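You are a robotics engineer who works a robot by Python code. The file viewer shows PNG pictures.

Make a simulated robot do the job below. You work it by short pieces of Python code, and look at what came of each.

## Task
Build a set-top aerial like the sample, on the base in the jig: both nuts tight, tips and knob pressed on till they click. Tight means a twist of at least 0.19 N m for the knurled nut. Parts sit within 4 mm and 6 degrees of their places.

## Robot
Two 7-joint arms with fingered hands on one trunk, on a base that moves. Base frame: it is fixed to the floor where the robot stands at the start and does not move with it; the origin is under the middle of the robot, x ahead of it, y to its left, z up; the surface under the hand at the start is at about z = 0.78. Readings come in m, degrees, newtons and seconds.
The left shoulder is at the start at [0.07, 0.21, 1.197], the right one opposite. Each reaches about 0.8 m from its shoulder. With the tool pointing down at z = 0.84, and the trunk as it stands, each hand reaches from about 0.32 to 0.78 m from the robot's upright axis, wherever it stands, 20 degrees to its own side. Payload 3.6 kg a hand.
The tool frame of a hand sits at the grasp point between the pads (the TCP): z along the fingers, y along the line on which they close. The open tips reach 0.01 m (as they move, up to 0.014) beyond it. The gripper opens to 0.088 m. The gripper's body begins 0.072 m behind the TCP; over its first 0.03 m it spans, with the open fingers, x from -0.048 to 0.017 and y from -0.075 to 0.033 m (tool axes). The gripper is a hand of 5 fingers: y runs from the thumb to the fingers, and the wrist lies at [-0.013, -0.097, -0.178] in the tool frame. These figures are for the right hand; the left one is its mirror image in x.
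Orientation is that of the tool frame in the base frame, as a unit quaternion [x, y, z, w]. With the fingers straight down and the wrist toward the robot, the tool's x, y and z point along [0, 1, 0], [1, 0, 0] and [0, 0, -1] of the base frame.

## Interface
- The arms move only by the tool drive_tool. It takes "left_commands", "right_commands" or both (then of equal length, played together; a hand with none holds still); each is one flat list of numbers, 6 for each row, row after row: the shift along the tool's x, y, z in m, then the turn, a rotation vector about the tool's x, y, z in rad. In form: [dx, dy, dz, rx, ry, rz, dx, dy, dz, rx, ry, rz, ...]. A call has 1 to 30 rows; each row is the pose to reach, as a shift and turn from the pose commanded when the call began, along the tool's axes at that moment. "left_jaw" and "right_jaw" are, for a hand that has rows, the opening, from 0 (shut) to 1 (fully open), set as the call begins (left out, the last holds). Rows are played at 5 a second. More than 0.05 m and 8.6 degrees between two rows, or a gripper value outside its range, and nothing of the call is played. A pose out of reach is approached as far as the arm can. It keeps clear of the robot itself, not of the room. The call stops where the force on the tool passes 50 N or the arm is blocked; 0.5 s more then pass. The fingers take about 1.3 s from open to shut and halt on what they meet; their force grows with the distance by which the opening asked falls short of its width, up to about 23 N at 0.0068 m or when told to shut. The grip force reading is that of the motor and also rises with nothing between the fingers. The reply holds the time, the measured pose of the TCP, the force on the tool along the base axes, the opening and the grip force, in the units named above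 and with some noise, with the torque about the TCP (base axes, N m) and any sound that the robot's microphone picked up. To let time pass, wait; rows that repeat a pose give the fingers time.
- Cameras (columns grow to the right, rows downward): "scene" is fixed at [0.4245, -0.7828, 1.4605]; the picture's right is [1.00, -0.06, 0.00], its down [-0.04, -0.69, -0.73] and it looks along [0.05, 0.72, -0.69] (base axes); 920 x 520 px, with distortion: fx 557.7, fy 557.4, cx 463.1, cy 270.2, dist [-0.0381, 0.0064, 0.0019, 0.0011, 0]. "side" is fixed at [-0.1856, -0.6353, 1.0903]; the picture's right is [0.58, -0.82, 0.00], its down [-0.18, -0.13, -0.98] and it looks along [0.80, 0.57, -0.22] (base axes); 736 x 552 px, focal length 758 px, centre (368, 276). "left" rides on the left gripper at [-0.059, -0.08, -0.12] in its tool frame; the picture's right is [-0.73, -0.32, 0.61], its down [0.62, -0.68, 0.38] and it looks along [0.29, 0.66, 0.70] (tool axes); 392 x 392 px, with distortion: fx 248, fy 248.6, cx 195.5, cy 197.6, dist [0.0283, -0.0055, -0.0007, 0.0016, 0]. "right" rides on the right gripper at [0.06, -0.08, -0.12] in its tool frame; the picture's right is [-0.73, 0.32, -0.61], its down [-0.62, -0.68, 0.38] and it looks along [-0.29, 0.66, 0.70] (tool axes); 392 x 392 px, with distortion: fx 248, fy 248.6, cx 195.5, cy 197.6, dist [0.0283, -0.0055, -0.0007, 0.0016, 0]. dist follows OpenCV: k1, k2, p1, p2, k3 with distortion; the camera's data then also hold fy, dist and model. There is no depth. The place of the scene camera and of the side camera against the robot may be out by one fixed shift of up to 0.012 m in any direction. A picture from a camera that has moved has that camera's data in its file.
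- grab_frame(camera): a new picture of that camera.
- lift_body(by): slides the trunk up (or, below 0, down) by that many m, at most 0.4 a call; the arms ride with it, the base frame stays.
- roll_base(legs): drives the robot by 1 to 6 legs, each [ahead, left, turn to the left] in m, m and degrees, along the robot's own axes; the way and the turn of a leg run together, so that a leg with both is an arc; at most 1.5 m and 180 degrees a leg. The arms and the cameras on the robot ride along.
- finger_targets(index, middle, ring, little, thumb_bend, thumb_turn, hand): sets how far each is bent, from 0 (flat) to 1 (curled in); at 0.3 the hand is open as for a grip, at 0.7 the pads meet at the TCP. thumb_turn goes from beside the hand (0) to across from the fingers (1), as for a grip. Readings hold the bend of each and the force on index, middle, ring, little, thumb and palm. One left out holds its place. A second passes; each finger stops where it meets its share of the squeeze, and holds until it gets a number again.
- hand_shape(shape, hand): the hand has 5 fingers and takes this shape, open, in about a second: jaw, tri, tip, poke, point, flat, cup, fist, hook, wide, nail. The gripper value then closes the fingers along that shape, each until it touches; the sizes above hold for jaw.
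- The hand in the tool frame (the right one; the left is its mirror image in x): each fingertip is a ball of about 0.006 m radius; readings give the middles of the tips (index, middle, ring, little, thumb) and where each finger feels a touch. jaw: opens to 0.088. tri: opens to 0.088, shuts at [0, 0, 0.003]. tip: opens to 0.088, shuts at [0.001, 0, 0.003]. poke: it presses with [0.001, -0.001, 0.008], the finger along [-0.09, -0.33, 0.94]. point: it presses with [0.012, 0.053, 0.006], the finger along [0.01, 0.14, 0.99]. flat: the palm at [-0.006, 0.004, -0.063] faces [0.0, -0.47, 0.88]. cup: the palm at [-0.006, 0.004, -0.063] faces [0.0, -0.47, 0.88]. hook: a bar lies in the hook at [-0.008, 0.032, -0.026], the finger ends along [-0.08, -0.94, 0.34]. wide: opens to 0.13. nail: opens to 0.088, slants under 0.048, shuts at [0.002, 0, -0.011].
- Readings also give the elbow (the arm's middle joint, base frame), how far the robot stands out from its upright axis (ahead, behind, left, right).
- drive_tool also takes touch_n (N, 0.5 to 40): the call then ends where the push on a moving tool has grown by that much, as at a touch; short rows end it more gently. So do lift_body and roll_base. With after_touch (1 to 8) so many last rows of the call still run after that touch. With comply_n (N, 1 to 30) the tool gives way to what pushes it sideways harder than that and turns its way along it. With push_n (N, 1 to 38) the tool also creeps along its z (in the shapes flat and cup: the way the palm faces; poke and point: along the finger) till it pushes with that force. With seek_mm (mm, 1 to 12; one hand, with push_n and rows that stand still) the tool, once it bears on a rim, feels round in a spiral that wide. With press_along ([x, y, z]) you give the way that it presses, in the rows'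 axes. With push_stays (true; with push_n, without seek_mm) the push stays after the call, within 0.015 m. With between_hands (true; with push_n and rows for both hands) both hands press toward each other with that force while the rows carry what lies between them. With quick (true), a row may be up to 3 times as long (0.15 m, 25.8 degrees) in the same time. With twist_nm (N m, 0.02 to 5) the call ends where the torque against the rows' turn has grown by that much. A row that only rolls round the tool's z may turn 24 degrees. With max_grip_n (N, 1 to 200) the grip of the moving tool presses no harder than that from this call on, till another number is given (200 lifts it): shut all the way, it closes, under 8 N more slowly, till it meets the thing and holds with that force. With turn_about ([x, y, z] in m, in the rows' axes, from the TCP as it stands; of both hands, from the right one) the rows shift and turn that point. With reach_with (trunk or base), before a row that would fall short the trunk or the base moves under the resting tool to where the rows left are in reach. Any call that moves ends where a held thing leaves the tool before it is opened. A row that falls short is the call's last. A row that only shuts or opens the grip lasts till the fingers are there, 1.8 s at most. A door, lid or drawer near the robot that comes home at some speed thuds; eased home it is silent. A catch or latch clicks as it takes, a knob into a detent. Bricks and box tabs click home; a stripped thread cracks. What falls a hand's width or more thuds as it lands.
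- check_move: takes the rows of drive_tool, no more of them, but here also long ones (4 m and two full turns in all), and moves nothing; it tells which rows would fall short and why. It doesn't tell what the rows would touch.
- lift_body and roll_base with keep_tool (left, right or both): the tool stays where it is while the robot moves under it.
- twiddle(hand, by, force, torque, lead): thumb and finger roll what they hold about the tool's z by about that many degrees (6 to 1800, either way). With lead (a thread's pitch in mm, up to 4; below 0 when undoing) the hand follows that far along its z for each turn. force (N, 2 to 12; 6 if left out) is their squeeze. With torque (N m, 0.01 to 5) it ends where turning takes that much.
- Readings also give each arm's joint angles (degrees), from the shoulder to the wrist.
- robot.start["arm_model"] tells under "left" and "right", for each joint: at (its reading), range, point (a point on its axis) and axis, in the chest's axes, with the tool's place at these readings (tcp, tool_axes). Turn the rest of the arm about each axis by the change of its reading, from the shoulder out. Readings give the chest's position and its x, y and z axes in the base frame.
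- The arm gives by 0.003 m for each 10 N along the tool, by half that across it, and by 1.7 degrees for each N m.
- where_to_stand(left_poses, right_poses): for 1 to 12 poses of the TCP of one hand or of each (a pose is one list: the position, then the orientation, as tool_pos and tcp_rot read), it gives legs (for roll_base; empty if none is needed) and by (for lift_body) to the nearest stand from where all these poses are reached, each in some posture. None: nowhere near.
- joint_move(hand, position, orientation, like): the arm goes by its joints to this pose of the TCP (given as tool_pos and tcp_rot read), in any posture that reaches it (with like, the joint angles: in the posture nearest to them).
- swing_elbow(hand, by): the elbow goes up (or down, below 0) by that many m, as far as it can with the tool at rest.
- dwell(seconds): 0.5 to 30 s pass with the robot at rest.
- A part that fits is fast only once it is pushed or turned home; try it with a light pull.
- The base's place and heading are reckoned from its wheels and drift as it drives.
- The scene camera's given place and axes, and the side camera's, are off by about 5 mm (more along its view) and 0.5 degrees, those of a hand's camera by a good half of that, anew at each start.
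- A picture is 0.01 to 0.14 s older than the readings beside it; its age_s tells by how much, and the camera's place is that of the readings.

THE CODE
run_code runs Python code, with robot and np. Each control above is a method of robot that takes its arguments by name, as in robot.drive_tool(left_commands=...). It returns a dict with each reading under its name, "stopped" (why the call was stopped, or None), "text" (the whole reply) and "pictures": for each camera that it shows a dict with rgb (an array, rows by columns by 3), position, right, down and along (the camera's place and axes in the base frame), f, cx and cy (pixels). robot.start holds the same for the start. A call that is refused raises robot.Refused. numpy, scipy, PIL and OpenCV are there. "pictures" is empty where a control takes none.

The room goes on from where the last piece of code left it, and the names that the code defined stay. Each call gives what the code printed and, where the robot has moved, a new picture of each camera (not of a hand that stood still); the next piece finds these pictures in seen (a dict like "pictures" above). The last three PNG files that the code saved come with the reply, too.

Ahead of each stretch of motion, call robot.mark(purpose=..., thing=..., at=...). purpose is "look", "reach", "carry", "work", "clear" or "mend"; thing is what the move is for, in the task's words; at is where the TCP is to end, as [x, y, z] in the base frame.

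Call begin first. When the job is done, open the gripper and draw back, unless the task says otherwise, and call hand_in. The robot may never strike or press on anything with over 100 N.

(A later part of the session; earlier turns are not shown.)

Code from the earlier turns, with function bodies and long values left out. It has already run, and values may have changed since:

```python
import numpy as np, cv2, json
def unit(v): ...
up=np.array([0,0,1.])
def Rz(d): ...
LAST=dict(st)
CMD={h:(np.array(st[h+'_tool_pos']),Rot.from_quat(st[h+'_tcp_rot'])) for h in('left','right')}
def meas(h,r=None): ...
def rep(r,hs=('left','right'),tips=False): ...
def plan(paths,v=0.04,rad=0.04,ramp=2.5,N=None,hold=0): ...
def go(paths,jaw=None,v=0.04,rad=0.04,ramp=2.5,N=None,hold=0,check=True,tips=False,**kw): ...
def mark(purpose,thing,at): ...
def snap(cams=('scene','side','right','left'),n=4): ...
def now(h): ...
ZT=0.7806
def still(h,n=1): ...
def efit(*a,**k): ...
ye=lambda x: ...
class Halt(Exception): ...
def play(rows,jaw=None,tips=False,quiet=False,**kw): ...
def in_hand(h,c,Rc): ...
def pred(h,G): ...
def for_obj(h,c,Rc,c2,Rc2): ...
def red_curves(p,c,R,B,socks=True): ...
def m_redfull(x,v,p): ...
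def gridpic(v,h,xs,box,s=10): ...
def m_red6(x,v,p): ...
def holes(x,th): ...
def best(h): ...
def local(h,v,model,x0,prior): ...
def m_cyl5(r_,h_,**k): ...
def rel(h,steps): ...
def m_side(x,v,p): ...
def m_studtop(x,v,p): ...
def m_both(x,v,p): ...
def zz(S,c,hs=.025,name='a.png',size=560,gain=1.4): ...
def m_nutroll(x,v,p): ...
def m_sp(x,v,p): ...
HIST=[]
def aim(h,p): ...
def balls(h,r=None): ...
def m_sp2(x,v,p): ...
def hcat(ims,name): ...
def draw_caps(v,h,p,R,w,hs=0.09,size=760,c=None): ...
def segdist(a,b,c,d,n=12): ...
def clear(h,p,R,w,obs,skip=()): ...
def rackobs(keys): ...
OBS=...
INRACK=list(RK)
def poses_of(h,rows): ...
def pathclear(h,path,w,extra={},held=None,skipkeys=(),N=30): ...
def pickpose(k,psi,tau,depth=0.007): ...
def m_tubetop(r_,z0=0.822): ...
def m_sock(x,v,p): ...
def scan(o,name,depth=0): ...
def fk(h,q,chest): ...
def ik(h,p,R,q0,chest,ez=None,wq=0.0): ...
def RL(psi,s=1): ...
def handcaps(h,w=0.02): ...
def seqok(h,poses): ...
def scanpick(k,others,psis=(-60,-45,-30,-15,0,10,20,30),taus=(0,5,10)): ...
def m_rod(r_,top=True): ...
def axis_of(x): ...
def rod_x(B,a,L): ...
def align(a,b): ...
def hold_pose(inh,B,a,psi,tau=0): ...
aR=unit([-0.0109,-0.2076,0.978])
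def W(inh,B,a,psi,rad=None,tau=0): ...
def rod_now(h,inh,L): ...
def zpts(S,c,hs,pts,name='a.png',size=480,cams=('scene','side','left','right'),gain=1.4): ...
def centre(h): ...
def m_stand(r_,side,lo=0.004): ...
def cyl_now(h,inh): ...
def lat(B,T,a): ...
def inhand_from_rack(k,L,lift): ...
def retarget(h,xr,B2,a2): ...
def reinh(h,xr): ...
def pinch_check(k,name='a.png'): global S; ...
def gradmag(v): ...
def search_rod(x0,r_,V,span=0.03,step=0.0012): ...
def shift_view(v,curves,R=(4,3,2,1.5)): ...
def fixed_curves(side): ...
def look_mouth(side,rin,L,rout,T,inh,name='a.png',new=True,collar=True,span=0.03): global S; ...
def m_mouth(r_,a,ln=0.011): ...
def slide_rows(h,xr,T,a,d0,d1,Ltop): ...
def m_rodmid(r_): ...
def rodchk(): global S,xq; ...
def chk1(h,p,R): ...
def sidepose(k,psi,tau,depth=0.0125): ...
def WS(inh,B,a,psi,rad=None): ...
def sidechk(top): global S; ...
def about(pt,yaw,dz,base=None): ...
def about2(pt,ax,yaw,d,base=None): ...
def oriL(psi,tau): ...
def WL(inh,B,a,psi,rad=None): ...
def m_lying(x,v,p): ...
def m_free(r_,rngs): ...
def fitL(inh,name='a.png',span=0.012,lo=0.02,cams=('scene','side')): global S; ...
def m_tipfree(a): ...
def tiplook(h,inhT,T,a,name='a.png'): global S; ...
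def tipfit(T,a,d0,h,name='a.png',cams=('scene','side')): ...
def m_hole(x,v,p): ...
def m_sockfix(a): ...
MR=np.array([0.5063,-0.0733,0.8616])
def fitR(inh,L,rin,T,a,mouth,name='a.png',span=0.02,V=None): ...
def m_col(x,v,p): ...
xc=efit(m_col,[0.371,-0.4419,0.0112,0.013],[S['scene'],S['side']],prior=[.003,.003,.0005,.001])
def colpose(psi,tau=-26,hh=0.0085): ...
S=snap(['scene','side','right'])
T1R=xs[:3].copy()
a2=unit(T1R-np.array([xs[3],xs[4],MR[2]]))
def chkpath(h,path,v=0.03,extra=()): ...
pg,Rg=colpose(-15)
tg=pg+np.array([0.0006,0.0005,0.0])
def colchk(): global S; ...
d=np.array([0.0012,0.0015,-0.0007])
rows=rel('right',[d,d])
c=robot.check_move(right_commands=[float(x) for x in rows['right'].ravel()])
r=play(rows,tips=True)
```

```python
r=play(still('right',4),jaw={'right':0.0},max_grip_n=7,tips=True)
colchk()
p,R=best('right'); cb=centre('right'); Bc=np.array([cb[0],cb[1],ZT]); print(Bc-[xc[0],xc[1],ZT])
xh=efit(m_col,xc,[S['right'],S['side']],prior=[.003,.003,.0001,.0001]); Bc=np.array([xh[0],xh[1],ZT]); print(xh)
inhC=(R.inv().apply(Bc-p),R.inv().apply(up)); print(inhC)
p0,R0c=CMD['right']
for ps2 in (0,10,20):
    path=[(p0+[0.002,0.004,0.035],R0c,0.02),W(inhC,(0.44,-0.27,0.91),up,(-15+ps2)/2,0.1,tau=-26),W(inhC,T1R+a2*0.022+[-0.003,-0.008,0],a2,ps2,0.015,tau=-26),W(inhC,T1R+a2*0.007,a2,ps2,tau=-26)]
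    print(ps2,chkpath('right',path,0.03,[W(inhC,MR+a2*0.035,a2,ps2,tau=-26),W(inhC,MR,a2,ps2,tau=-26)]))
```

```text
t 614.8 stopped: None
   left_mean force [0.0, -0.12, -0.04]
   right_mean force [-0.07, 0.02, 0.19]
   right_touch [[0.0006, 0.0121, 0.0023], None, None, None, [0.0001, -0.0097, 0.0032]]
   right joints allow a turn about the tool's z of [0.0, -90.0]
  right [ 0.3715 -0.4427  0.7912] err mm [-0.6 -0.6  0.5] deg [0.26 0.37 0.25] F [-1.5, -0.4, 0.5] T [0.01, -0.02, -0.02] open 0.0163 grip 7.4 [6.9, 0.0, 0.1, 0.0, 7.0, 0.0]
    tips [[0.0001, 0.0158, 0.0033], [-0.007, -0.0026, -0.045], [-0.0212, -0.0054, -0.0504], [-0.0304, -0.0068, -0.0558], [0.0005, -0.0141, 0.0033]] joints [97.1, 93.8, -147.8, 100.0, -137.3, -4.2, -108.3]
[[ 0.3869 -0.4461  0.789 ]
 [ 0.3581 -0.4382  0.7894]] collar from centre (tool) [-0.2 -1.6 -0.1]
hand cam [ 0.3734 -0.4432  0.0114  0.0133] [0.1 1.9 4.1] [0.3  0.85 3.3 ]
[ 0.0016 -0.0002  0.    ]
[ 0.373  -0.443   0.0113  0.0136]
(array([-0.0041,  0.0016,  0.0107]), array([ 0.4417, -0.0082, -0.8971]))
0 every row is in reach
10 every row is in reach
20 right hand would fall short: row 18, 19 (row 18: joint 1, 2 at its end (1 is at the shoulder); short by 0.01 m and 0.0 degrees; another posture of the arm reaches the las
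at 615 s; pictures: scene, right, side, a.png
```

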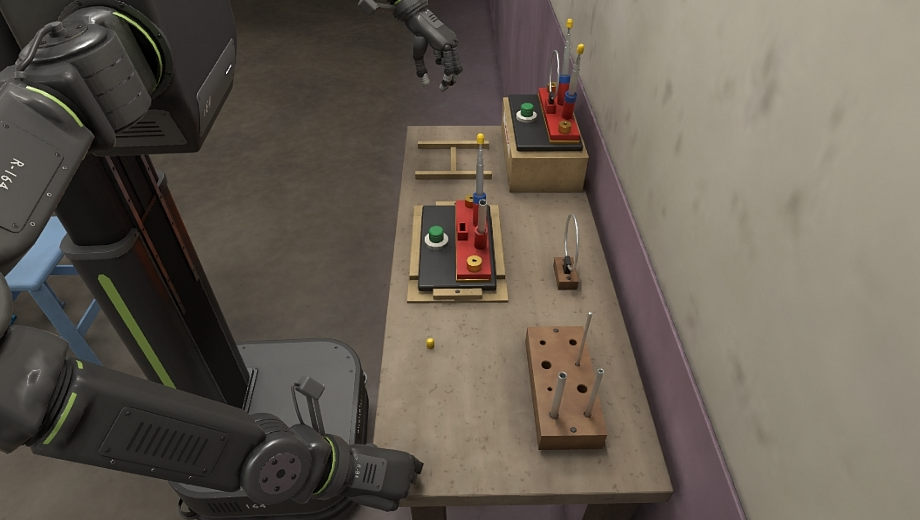

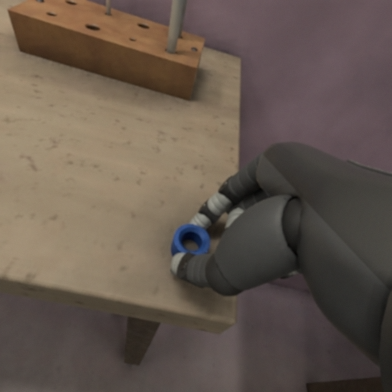

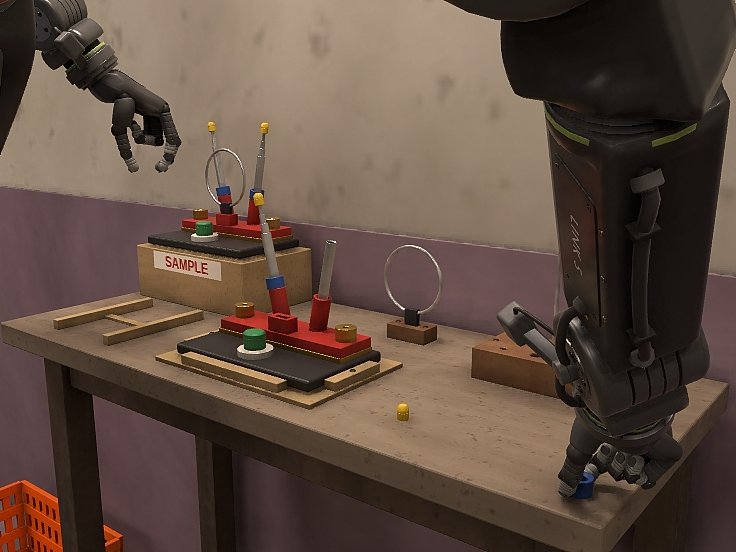

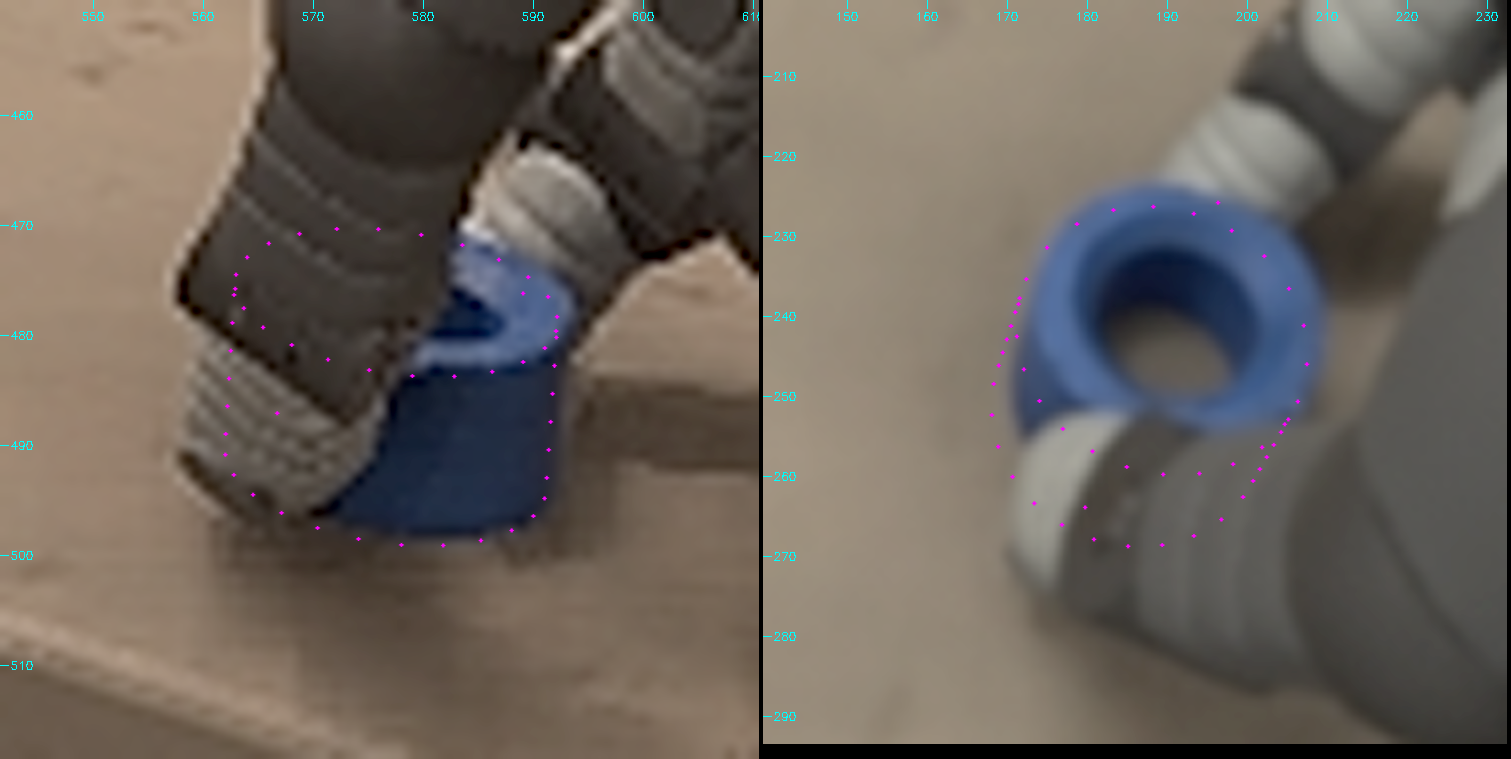

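```python
chest=np.array(LAST['chest position']); qn=np.array(LAST['right_joint angles'])
lift=(p0+[0.004,0.008,0.07],R0c)
print(chkpath('right',[lift],0.02))
ps2=10
pre=W(inhC,T1R+a2*0.035+[-0.01,-0.03,0],a2,ps2,tau=-26)
q1=ik('right',*lift,qn,chest,ez=1.18)[0]; print('lift',q1.round(0))
for ez in (1.0,1.05,1.1):
    s=ik('right',*pre,[50,45,-55,110,20,-50,60],chest,ez=ez); print(ez,s[0].round(0),round(s[1],4),s[2].round(2),round(s[3]))
q2=ik('right',*pre,[50,45,-55,110,20,-50,60],chest,ez=1.05)[0]
for f in np.linspace(0,1,11):
    P,Q,pts=fk('right',q1+(q2-q1)*f,chest); c=clear('right',P,Q,0.02,{**OBS,**rackobs(INRACK)})
    print(round(f,1),P.round(3),'tool z',Q.apply([0,0,1]).round(2),'elbow',pts[3].round(2),round(c[0]*1000),c[2])
```

```text
every row is in reach
lift [  91.  104. -127.  111.  -92.   13. -156.]
1.0 [ 24.  44. -23. 118.  62. -63.  41.] 0.0 [ 0.19 -0.41  1.  ] 18
1.05 [ 34.  54. -39. 118.  65. -51.  48.] 0.0 [ 0.19 -0.45  1.05] 26
1.1 [ 49.  62. -59. 118.  67. -41.  54.] 0.0 [ 0.21 -0.47  1.1 ] 26
0.0 [ 0.376 -0.434  0.861] tool z [ 0.11  0.42 -0.9 ] elbow [ 0.02 -0.51  1.18] 164 2b
0.1 [ 0.435 -0.394  0.917] tool z [ 0.32  0.72 -0.62] elbow [ 0.05 -0.52  1.19] 111 2b
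0.2 [ 0.488 -0.364  0.973] tool z [ 0.52  0.82 -0.23] elbow [ 0.07 -0.52  1.19] 84 2b
0.3 [ 0.531 -0.347  1.017] tool z [0.71 0.69 0.15] elbow [ 0.1  -0.52  1.18] 83 2b
0.4 [ 0.564 -0.338  1.042] tool z [0.86 0.36 0.35] elbow [ 0.12 -0.51  1.18] 93 4a
0.5 [ 0.585 -0.33   1.042] tool z [ 0.96 -0.03  0.29] elbow [ 0.15 -0.51  1.16] 84 4a
0.6 [ 0.592 -0.313  1.023] tool z [ 0.95 -0.31 -0.02] elbow [ 0.17 -0.5   1.14] 84 4a
0.7 [ 0.584 -0.281  0.994] tool z [ 0.81 -0.37 -0.45] elbow [ 0.18 -0.49  1.12] 73 4a
0.8 [ 0.562 -0.233  0.97 ] tool z [ 0.56 -0.16 -0.82] elbow [ 0.19 -0.48  1.1 ] 99 4a
0.9 [ 0.53  -0.179  0.963] tool z [ 0.23  0.21 -0.95] elbow [ 0.19 -0.46  1.08] 86 rodR
1.0 [ 0.493 -0.128  0.976] tool z [-0.07  0.6  -0.8 ] elbow [ 0.19 -0.45  1.05] 44 rodR
at 615 s; pictures: scene, side
```

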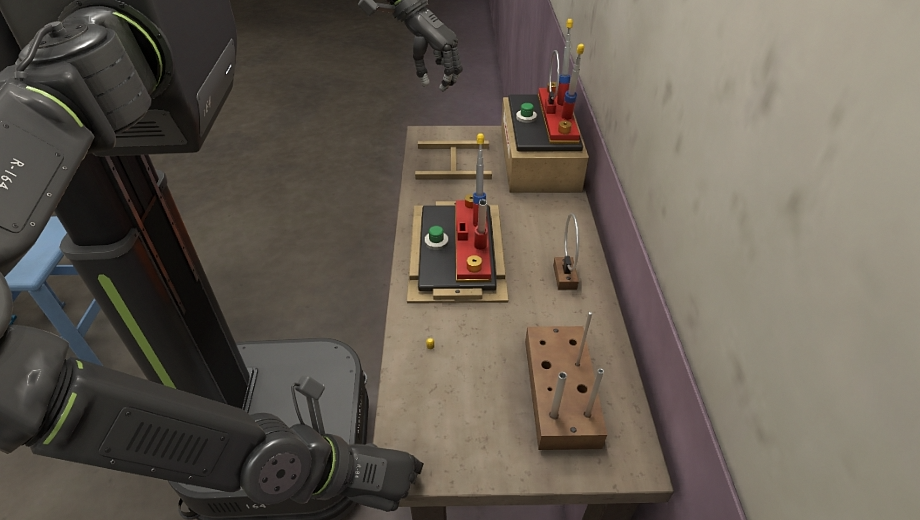

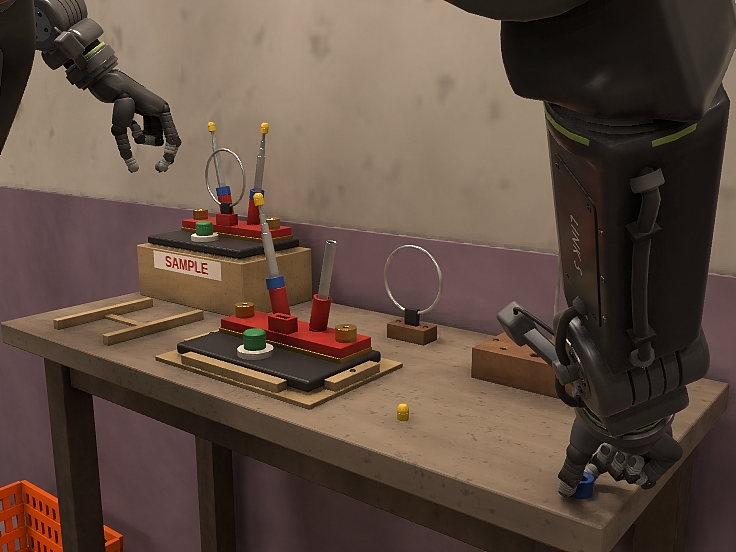

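```python
for ps2 in (-20,-10,0,10,25,40,55):
    out=[]
    for hgt in (0.08,0.0):
        P=W(inhC,MR+a2*hgt,a2,ps2,tau=-26); s=ik('right',*P,[60,50,-70,115,-150,50,-110],chest); out.append((s[0].round(0),round(s[1],3),s[2].round(2),round(s[3])))
    path=[(p0+[0.002,0.004,0.035],R0c,0.02),W(inhC,(0.44,-0.27,0.91),up,(-15+ps2)/2,0.1,tau=-26),W(inhC,T1R+a2*0.022+[-0.003,-0.008,0],a2,ps2,0.015,tau=-26),W(inhC,T1R+a2*0.007,a2,ps2,tau=-26)]
    print(ps2,*out,chkpath('right',path,0.035,[W(inhC,MR+a2*0.035,a2,ps2,tau=-26),W(inhC,MR,a2,ps2,tau=-26),W(inhC,MR-a2*0.01,a2,ps2,tau=-26)])[:110],sep='\n   ')
```

```text
-20
   (array([  65.,   53.,  -83.,  124., -151.,   59.,  -63.]), np.float64(0.0), array([ 0.26, -0.44,  1.11]), 13)
   (array([  43.,   45.,  -71.,  116., -163.,   57.,  -70.]), np.float64(0.0), array([ 0.24, -0.41,  1.03]), 1)
   every row is in reach
-10
   (array([  54.,   54.,  -70.,  122., -145.,   53.,  -82.]), np.float64(0.0), array([ 0.24, -0.44,  1.09]), 19)
   (array([  40.,   47.,  -65.,  113., -156.,   48.,  -85.]), np.float64(0.0), array([ 0.22, -0.42,  1.03]), 8)
   every row is in reach
0
   (array([  51.,   55.,  -65.,  118., -135.,   45., -100.]), np.float64(0.0), array([ 0.23, -0.45,  1.08]), 26)
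   (array([  39.,   48.,  -63.,  110., -145.,   40., -102.]), np.float64(0.0), array([ 0.22, -0.42,  1.03]), 19)
   every row is in reach
10
   (array([  62.,   57.,  -78.,  114., -122.,   34., -114.]), np.float64(0.0), array([ 0.24, -0.45,  1.11]), 30)
   (array([  46.,   50.,  -71.,  106., -130.,   31., -118.]), np.float64(0.0), array([ 0.23, -0.43,  1.05]), 34)
   every row is in reach
25
   (array([  65.,   56.,  -80.,  107.,  -91.,   31., -152.]), np.float64(0.0), array([ 0.25, -0.45,  1.12]), 20)
   (array([  61.,   50.,  -88.,   99.,  -92.,   21., -157.]), np.float64(0.0), array([ 0.26, -0.43,  1.09]), 15)
   right hand would fall short: row 16, 17, 18 (row 16: joint 1, 2 at its end (1 is at the shoulder); short by 0.
40
   (array([  46.,   47.,  -51.,  101.,  -90.,   52., -172.]), np.float64(0.005), array([ 0.24, -0.42,  1.05]), 0)
   (array([  54.,   47.,  -74.,   97.,  -90.,   34., -172.]), np.float64(0.007), array([ 0.26, -0.42,  1.07]), 0)
   right hand would fall short: row 16, 17, 18 (row 16: joint 1, 2 at its end (1 is at the shoulder); short by 0.
55
   (array([  55.,   47.,  -61.,  102.,  -90.,   54., -172.]), np.float64(0.018), array([ 0.26, -0.42,  1.08]), 0)
   (array([  68.,   46.,  -92.,   99.,  -90.,   30., -172.]), np.float64(0.018), array([ 0.28, -0.41,  1.11]), 0)
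   right hand would fall short: row 15, 16, 17, 18, 19 (row 15: joint 1, 2 at its end (1 is at the shoulder); sho
at 615 s; pictures: scene, side
```

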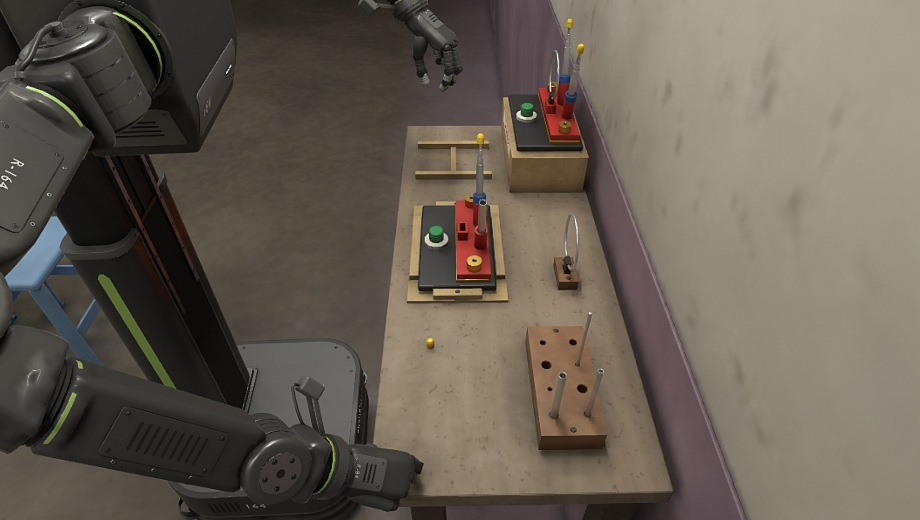

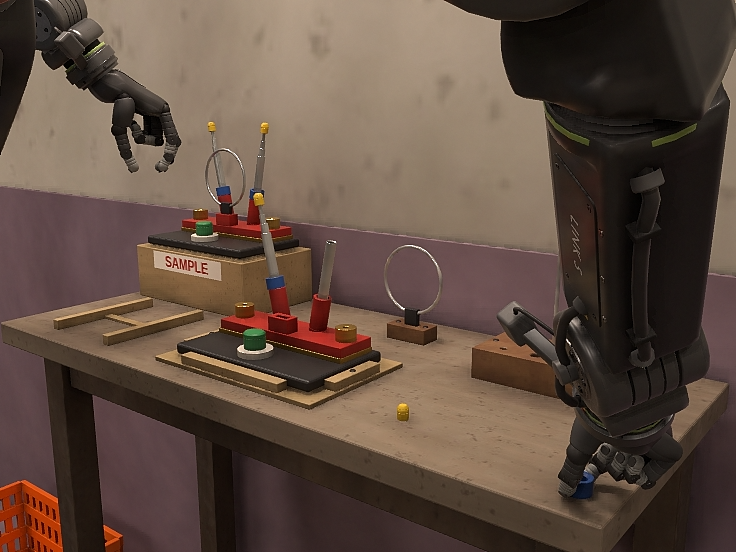

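```python
ps2=0
lift=(p0+[0.003,0.006,0.045],R0c)
pre=W(inhC,T1R+a2*0.025+[-0.003,-0.008,0],a2,ps2,tau=-26)
q1=ik('right',*lift,qn,chest,ez=1.18)[0]; print('lift',q1.round(0),chkpath('right',[lift],0.02))
q2=ik('right',*pre,[51,55,-65,118,-135,45,-100],chest,ez=1.09)[0]; print(q2.round(0))
for qa in (q1,np.array([80,100,-125,108,-160,6,-85.])):
  for f in np.linspace(0,1,11):
    P,Q,pts=fk('right',qa+(q2-qa)*f,chest); c=clear('right',P,Q,0.02,{**OBS,**rackobs(INRACK)})
    print(round(f,1),P.round(3),'tool z',Q.apply([0,0,1]).round(2),'elbow',pts[3].round(2),round(c[0]*1000),c[2])
```

```text
lift [  89.  100. -131.  107.  -87.    7. -160.] every row is in reach
[  51.   57.  -63.  120. -131.   46. -102.]
0.0 [ 0.375 -0.436  0.836] tool z [ 0.11  0.42 -0.9 ] elbow [ 0.04 -0.52  1.18] 165 2b
0.1 [ 0.397 -0.407  0.848] tool z [ 0.06  0.43 -0.9 ] elbow [ 0.06 -0.52  1.18] 134 2b
0.2 [ 0.417 -0.374  0.859] tool z [ 0.01  0.44 -0.9 ] elbow [ 0.08 -0.52  1.18] 110 2b
0.3 [ 0.433 -0.34   0.868] tool z [-0.03  0.44 -0.9 ] elbow [ 0.11 -0.52  1.18] 101 2b
0.4 [ 0.448 -0.304  0.877] tool z [-0.06  0.44 -0.89] elbow [ 0.13 -0.51  1.17] 104 2b
0.5 [ 0.46  -0.267  0.887] tool z [-0.08  0.45 -0.89] elbow [ 0.15 -0.51  1.16] 108 2b
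0.6 [ 0.47  -0.23   0.899] tool z [-0.09  0.46 -0.88] elbow [ 0.17 -0.5   1.15] 109 nutR
0.7 [ 0.478 -0.194  0.912] tool z [-0.08  0.48 -0.87] elbow [ 0.19 -0.49  1.14] 90 nutR
0.8 [ 0.486 -0.161  0.927] tool z [-0.06  0.51 -0.86] elbow [ 0.2  -0.48  1.12] 58 rodR
0.9 [ 0.493 -0.13   0.946] tool z [-0.03  0.56 -0.83] elbow [ 0.21 -0.47  1.11] 29 rodR
1.0 [ 0.5   -0.104  0.966] tool z [ 0.01  0.61 -0.79] elbow [ 0.22 -0.45  1.09] 26 rodR
0.0 [ 0.369 -0.456  0.829] tool z [ 0.16  0.36 -0.92] elbow [ 0.04 -0.52  1.19] 181 2b
0.1 [ 0.403 -0.432  0.842] tool z [ 0.17  0.35 -0.92] elbow [ 0.06 -0.52  1.19] 140 2b
0.2 [ 0.433 -0.403  0.854] tool z [ 0.17  0.36 -0.92] elbow [ 0.08 -0.52  1.18] 102 2b
0.3 [ 0.459 -0.369  0.866] tool z [ 0.17  0.37 -0.91] elbow [ 0.11 -0.52  1.18] 74 2b
0.4 [ 0.479 -0.332  0.878] tool z [ 0.16  0.39 -0.91] elbow [ 0.13 -0.51  1.17] 68 2b
0.5 [ 0.494 -0.292  0.89 ] tool z [ 0.15  0.41 -0.9 ] elbow [ 0.15 -0.51  1.16] 81 2b
0.6 [ 0.504 -0.252  0.903] tool z [ 0.13  0.45 -0.88] elbow [ 0.17 -0.5   1.15] 91 4a
0.7 [ 0.509 -0.212  0.917] tool z [ 0.11  0.48 -0.87] elbow [ 0.18 -0.49  1.14] 106 nutR
0.8 [ 0.509 -0.173  0.932] tool z [ 0.08  0.52 -0.85] elbow [ 0.2  -0.48  1.12] 71 rodR
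0.9 [ 0.506 -0.137  0.948] tool z [ 0.04  0.57 -0.82] elbow [ 0.21 -0.47  1.11] 39 rodR
1.0 [ 0.5   -0.104  0.966] tool z [ 0.01  0.61 -0.79] elbow [ 0.22 -0.45  1.09] 26 rodR
at 615 s; pictures: scene, side
```

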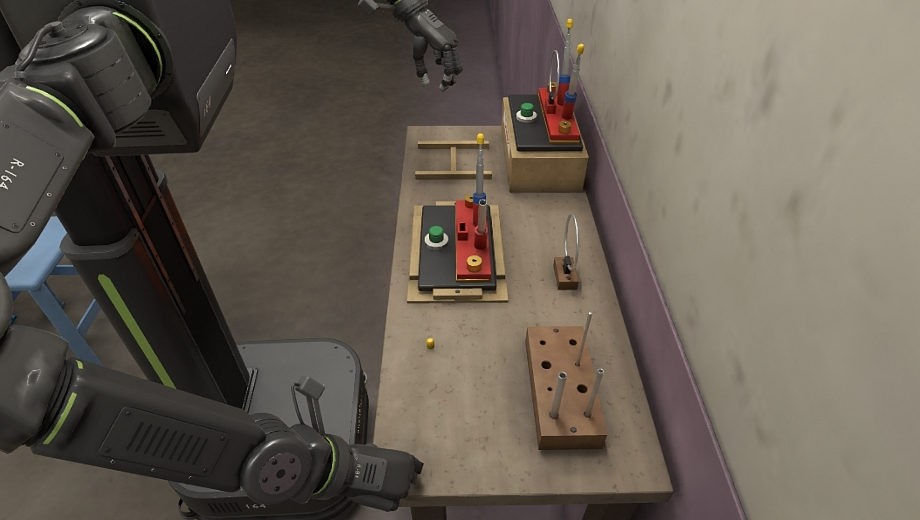

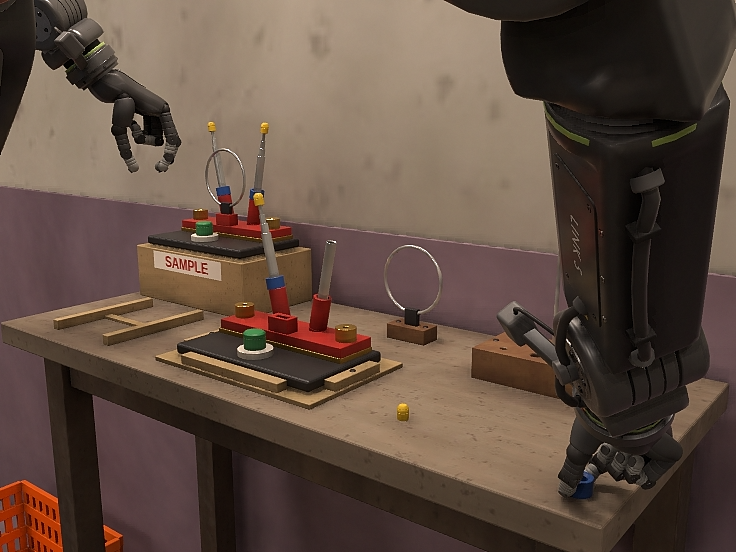

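```python
mark('carry','right blue collar',pre[0])
r=go({'right':[lift]},v=0.012,max_grip_n=4.5,tips=True)
assert r['right_finger forces'][0]>1.5
def jmove(h,P,like):
    r=robot.joint_move(hand=h,position=[float(x) for x in P[0]],orientation=[float(x) for x in P[1].as_quat()],like=[float(x) for x in like]); CMD[h]=(np.array(P[0]),P[1]); rep(r,[h],True); print(r[h+'_elbow'])
    if r['stopped']: CMD[h]=meas(h,r); raise Halt(r['stopped'])
    return r
r=jmove('right',pre,q2)
def collook(name='a.png'):
    global S
    S=snap(['scene','side','right']); HIST.append(S)
    p,R=best('right'); Bc=p+R.apply(inhC[0]); ac=R.apply(inhC[1]); x0=[*Bc,ac[0]/ac[2]/10,ac[1]/ac[2]/10]
    mc=m_cyl5(0.0113,0.0133); x=efit(mc,x0,[S['side'],S['right']],Rs=(2.5,1.5,1.2),prior=[.002,.002,.002,.01,.01])
    print('pred',np.array(x0),lat(Bc,T1R,a2),'\nfit ',x,np.degrees(np.arctan(x[3:5]*10)),lat(x[:3],T1R,a2))
    zpts(S,(T1R+x[:3])/2+a2*0.004,0.03,lambda v,p:mc(x,v,p)+m_mouth(0.0061,a2,0.03)(T1R,v,p),cams=('scene','side','right'),size=620,name=name); return x
xk=collook()
```

```text
t 616.7 stopped: None
   right_touch [[-0.0006, 0.0117, 0.0032], None, None, None, [0.0001, -0.0101, 0.0028]]
   right joints allow a turn about the tool's z of [160.0, -30.0]
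  right [ 0.3738 -0.4396  0.8397] err mm [-1.3 -3.5  4. ] deg [0.24 0.22 0.21] F [0.4, 0.1, -0.1] T [0.03, -0.02, 0.01] open 0.0164 grip 4.4 [4.6, 0.0, 0.0, 0.0, 4.5, 0.0]
    tips [[0.0, 0.0157, 0.0032], [-0.0069, -0.0018, -0.0457], [-0.0205, -0.0048, -0.0527], [-0.0309, -0.006, -0.0575], [0.0005, -0.0141, 0.0033]] joints [40.5, 98.4, -88.3, 107.6, -157.1, -1.7, -84.7]
t 618.8 stopped: None
   right_touch [[0.0, 0.0118, 0.0031], None, None, None, [-0.0002, -0.0092, 0.0035]]
  right [ 0.5003 -0.1042  0.9662] err mm [ 0.3 -0.1 -0.2] deg [ 0.02 -0.07  0.01] F [-0.5, -0.1, 0.6] T [0.03, -0.01, 0.0] open 0.0166 grip 4.2 [4.3, 0.1, 0.1, 0.1, 4.3, 0.0]
    tips [[0.0003, 0.0156, 0.0031], [-0.0069, -0.0018, -0.0457], [-0.0205, -0.0048, -0.0527], [-0.0309, -0.006, -0.0575], [0.0005, -0.0141, 0.0033]] joints [50.5, 57.5, -63.1, 121.3, -132.4, 46.3, -101.0]
[0.22, -0.4542, 1.0888]
pred [ 0.5017 -0.1019  0.9556 -0.0019 -0.02  ] (array([-0.0029, -0.0087, -0.0018]), np.float64(0.026973406396256044)) 
fit  [ 0.5015 -0.1017  0.9553 -0.001  -0.0183] [ -0.5988 -10.3614] (array([-0.0031, -0.0085, -0.0018]), np.float64(0.026585054151511436))
at 619 s; pictures: scene, right, side, a.png
```

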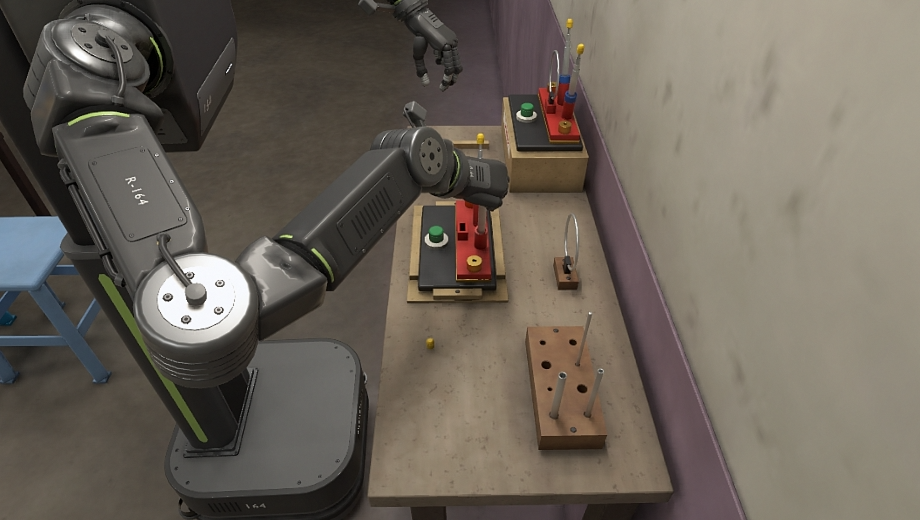

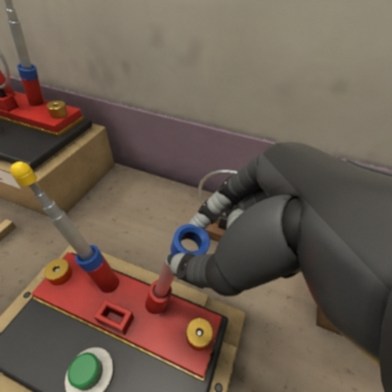

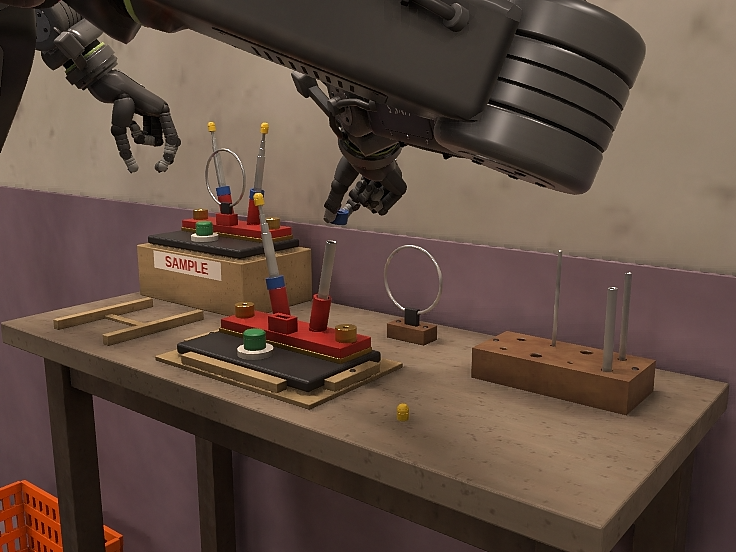

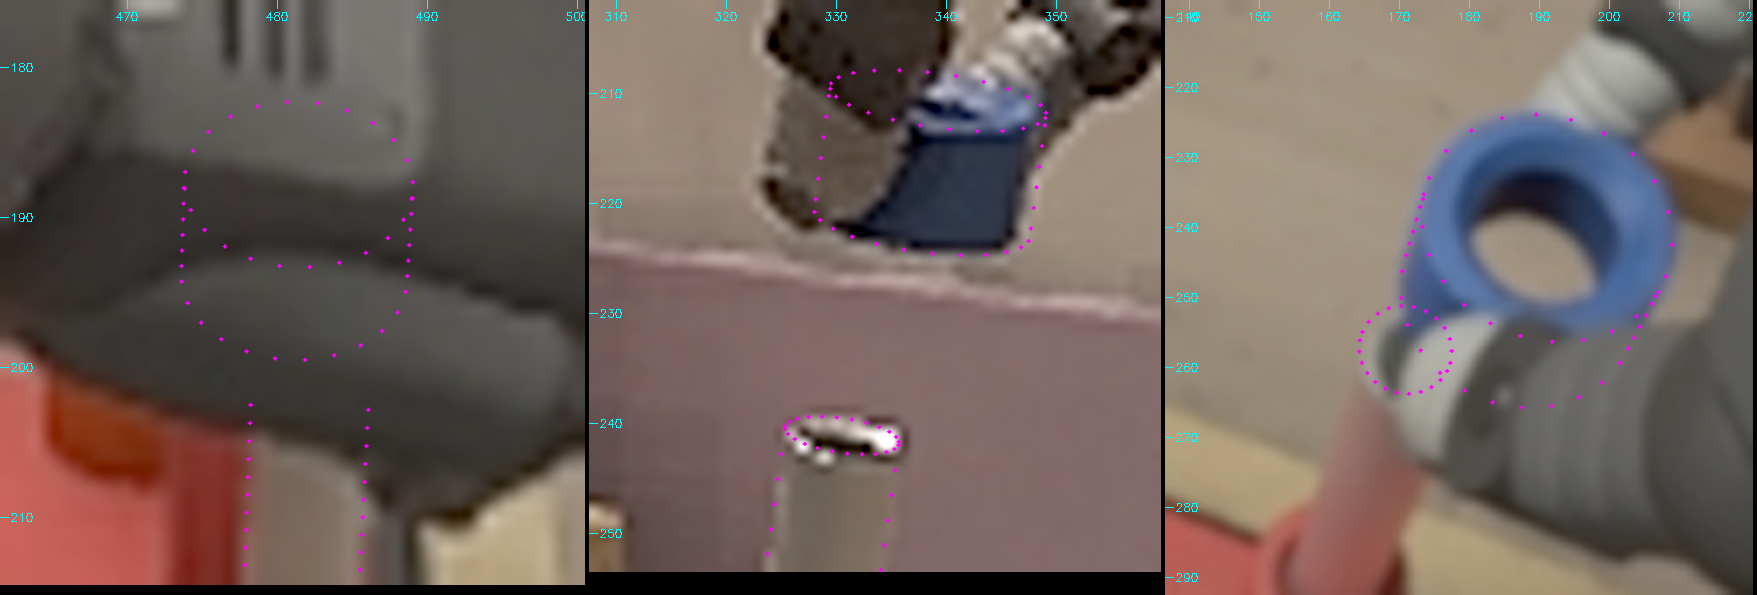

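```python
l,hh=lat(xk[:3],T1R,a2); p,R=CMD['right']
tg=p-l*0.93-a2*(hh-0.0045)
mark('carry','right blue collar',tg)
r=go({'right':[(p-l*0.9-a2*(hh-0.012),R,0.006),(tg,R)]},v=0.008,tips=True)
xk=collook()
```

```text
t 620.4 stopped: None
   right_touch [[0.0004, 0.0125, 0.0033], None, None, None, [0.0006, -0.0108, 0.0038]]
   right joints allow a turn about the tool's z of [160.0, -30.0]
  right [ 0.5039 -0.0929  0.9453] err mm [ 0.6 -1.1 -1.1] deg [ 0.02 -0.07  0.01] F [0.0, -0.6, 0.4] T [-0.01, -0.01, 0.0] open 0.0166 grip 4.2 [4.3, 0.0, 0.1, 0.0, 4.3, 0.0]
    tips [[0.0003, 0.0156, 0.0031], [-0.0069, -0.0018, -0.0457], [-0.0205, -0.0048, -0.0527], [-0.0309, -0.006, -0.0575], [0.0005, -0.0141, 0.0033]] joints [48.5, 54.6, -64.1, 119.1, -136.4, 45.5, -100.0]
pred [ 0.505  -0.0892  0.9344 -0.0018 -0.02  ] (array([-0.    , -0.0005, -0.0001]), np.float64(0.003625536134141517)) 
fit  [ 0.5043 -0.0878  0.9342 -0.0011 -0.0179] [ -0.611  -10.1496] (array([-0.0008,  0.0007,  0.0001]), np.float64(0.0031630430415530977))
at 620 s; pictures: scene, right, side, a.png
```

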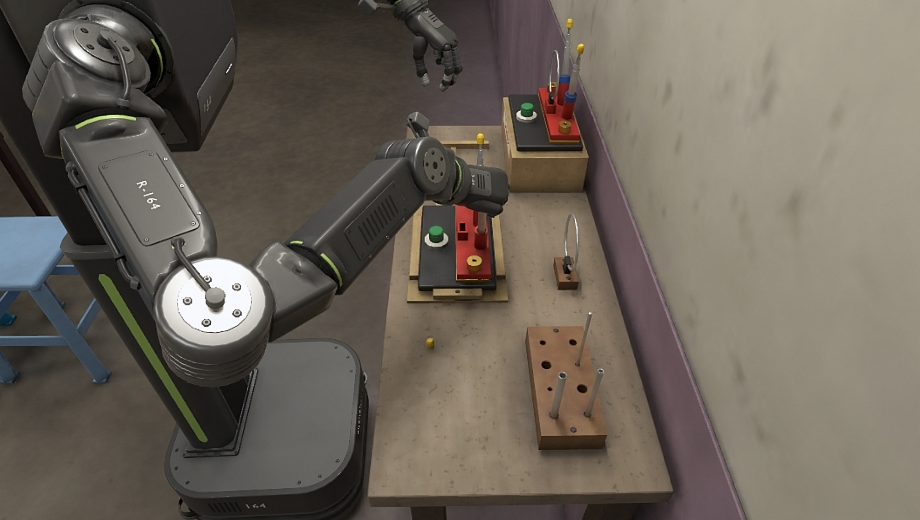

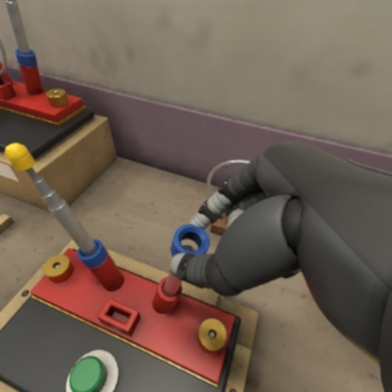

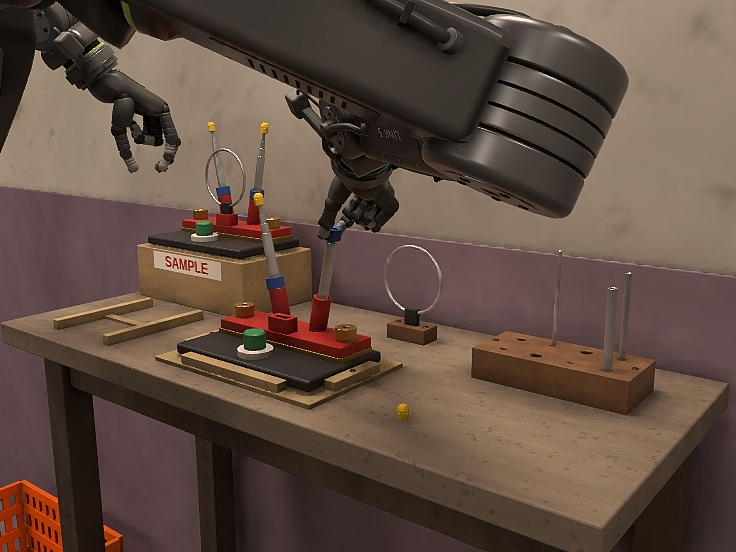

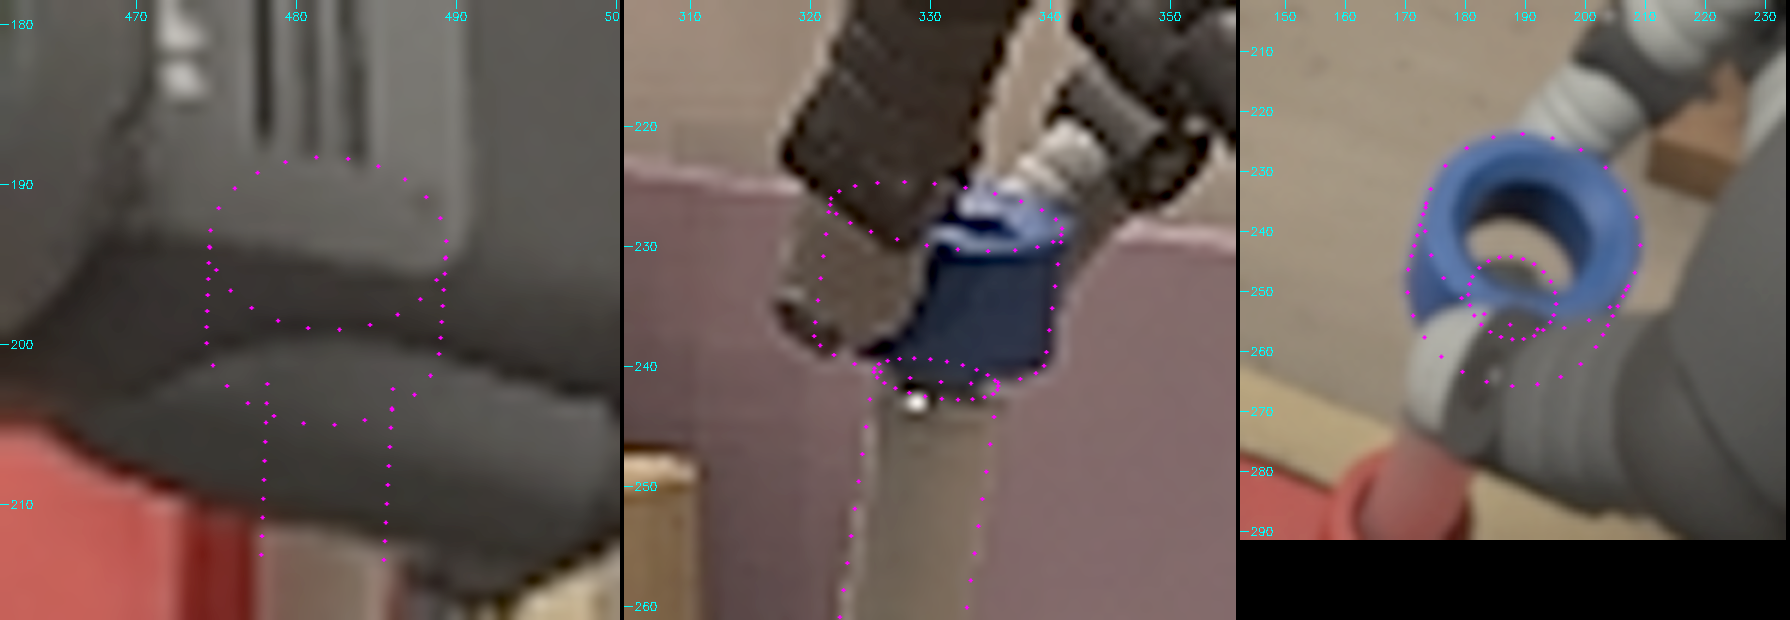

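```python
l=np.array([0.0005,-0.0002,0]); a2s=unit(a2+aR)
ds=[0.0015,0.0035,0.006,0.009,0.013,0.018,0.023,0.028,0.033,0.038,0.043,0.048,0.053,0.058,0.063,0.067,0.070,0.072,0.0735,0.075]
rows=rel('right',[l-a2s*d for d in ds])
c=robot.check_move(right_commands=[float(x) for x in rows['right'].ravel()]); assert 'every row' in c['text'], c['text']
pe=CMD['right'][0]+l-a2s*0.074; print(clear('right',pe,CMD['right'][1],0.022,OBS,skip=(0,3)))
mark('work','right blue collar',pe); p_before=best('right')[0]
r=play(rows,tips=True,touch_n=3)
print('went',lat(best('right')[0],p_before,a2s))
S=snap(['scene','side','right']); HIST.append(S)
p,R=best('right'); Bc=p+R.apply(inhC[0]); print(lat(Bc,MR,aR))
zpts(S,MR+aR*0.02,0.05,lambda v,p:fixed_curves('R')(v,p),cams=('scene','side','right'),size=620)
```

```text
(np.float64(0.007184627649872538), 7, 'rodR')
t 624.8 stopped: None
   right_touch [[0.0002, 0.0123, 0.003], None, None, None, [-0.0003, -0.0094, 0.0022]]
   right joints allow a turn about the tool's z of [170.0, -30.0]
  right [ 0.5041 -0.0757  0.8728] err mm [-0.8  1.2 -0.2] deg [ 0.02 -0.07  0.01] F [-0.3, 0.0, 1.5] T [0.01, -0.02, 0.0] open 0.0157 grip 5.0 [4.7, 0.0, 0.0, 0.0, 4.5, 0.1]
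    tips [[0.0003, 0.0156, 0.0031], [-0.0069, -0.0018, -0.0457], [-0.0205, -0.0048, -0.0527], [-0.0309, -0.006, -0.0575], [0.0005, -0.0141, 0.0033]] joints [41.0, 48.8, -66.2, 111.2, -146.5, 39.1, -99.1]
went (array([-0.0002,  0.0008,  0.0002]), np.float64(-0.07499414892346025))
(array([-0.0004, -0.0001, -0.    ]), np.float64(-0.0004584893022293152))
at 625 s; pictures: scene, right, side, a.png
```

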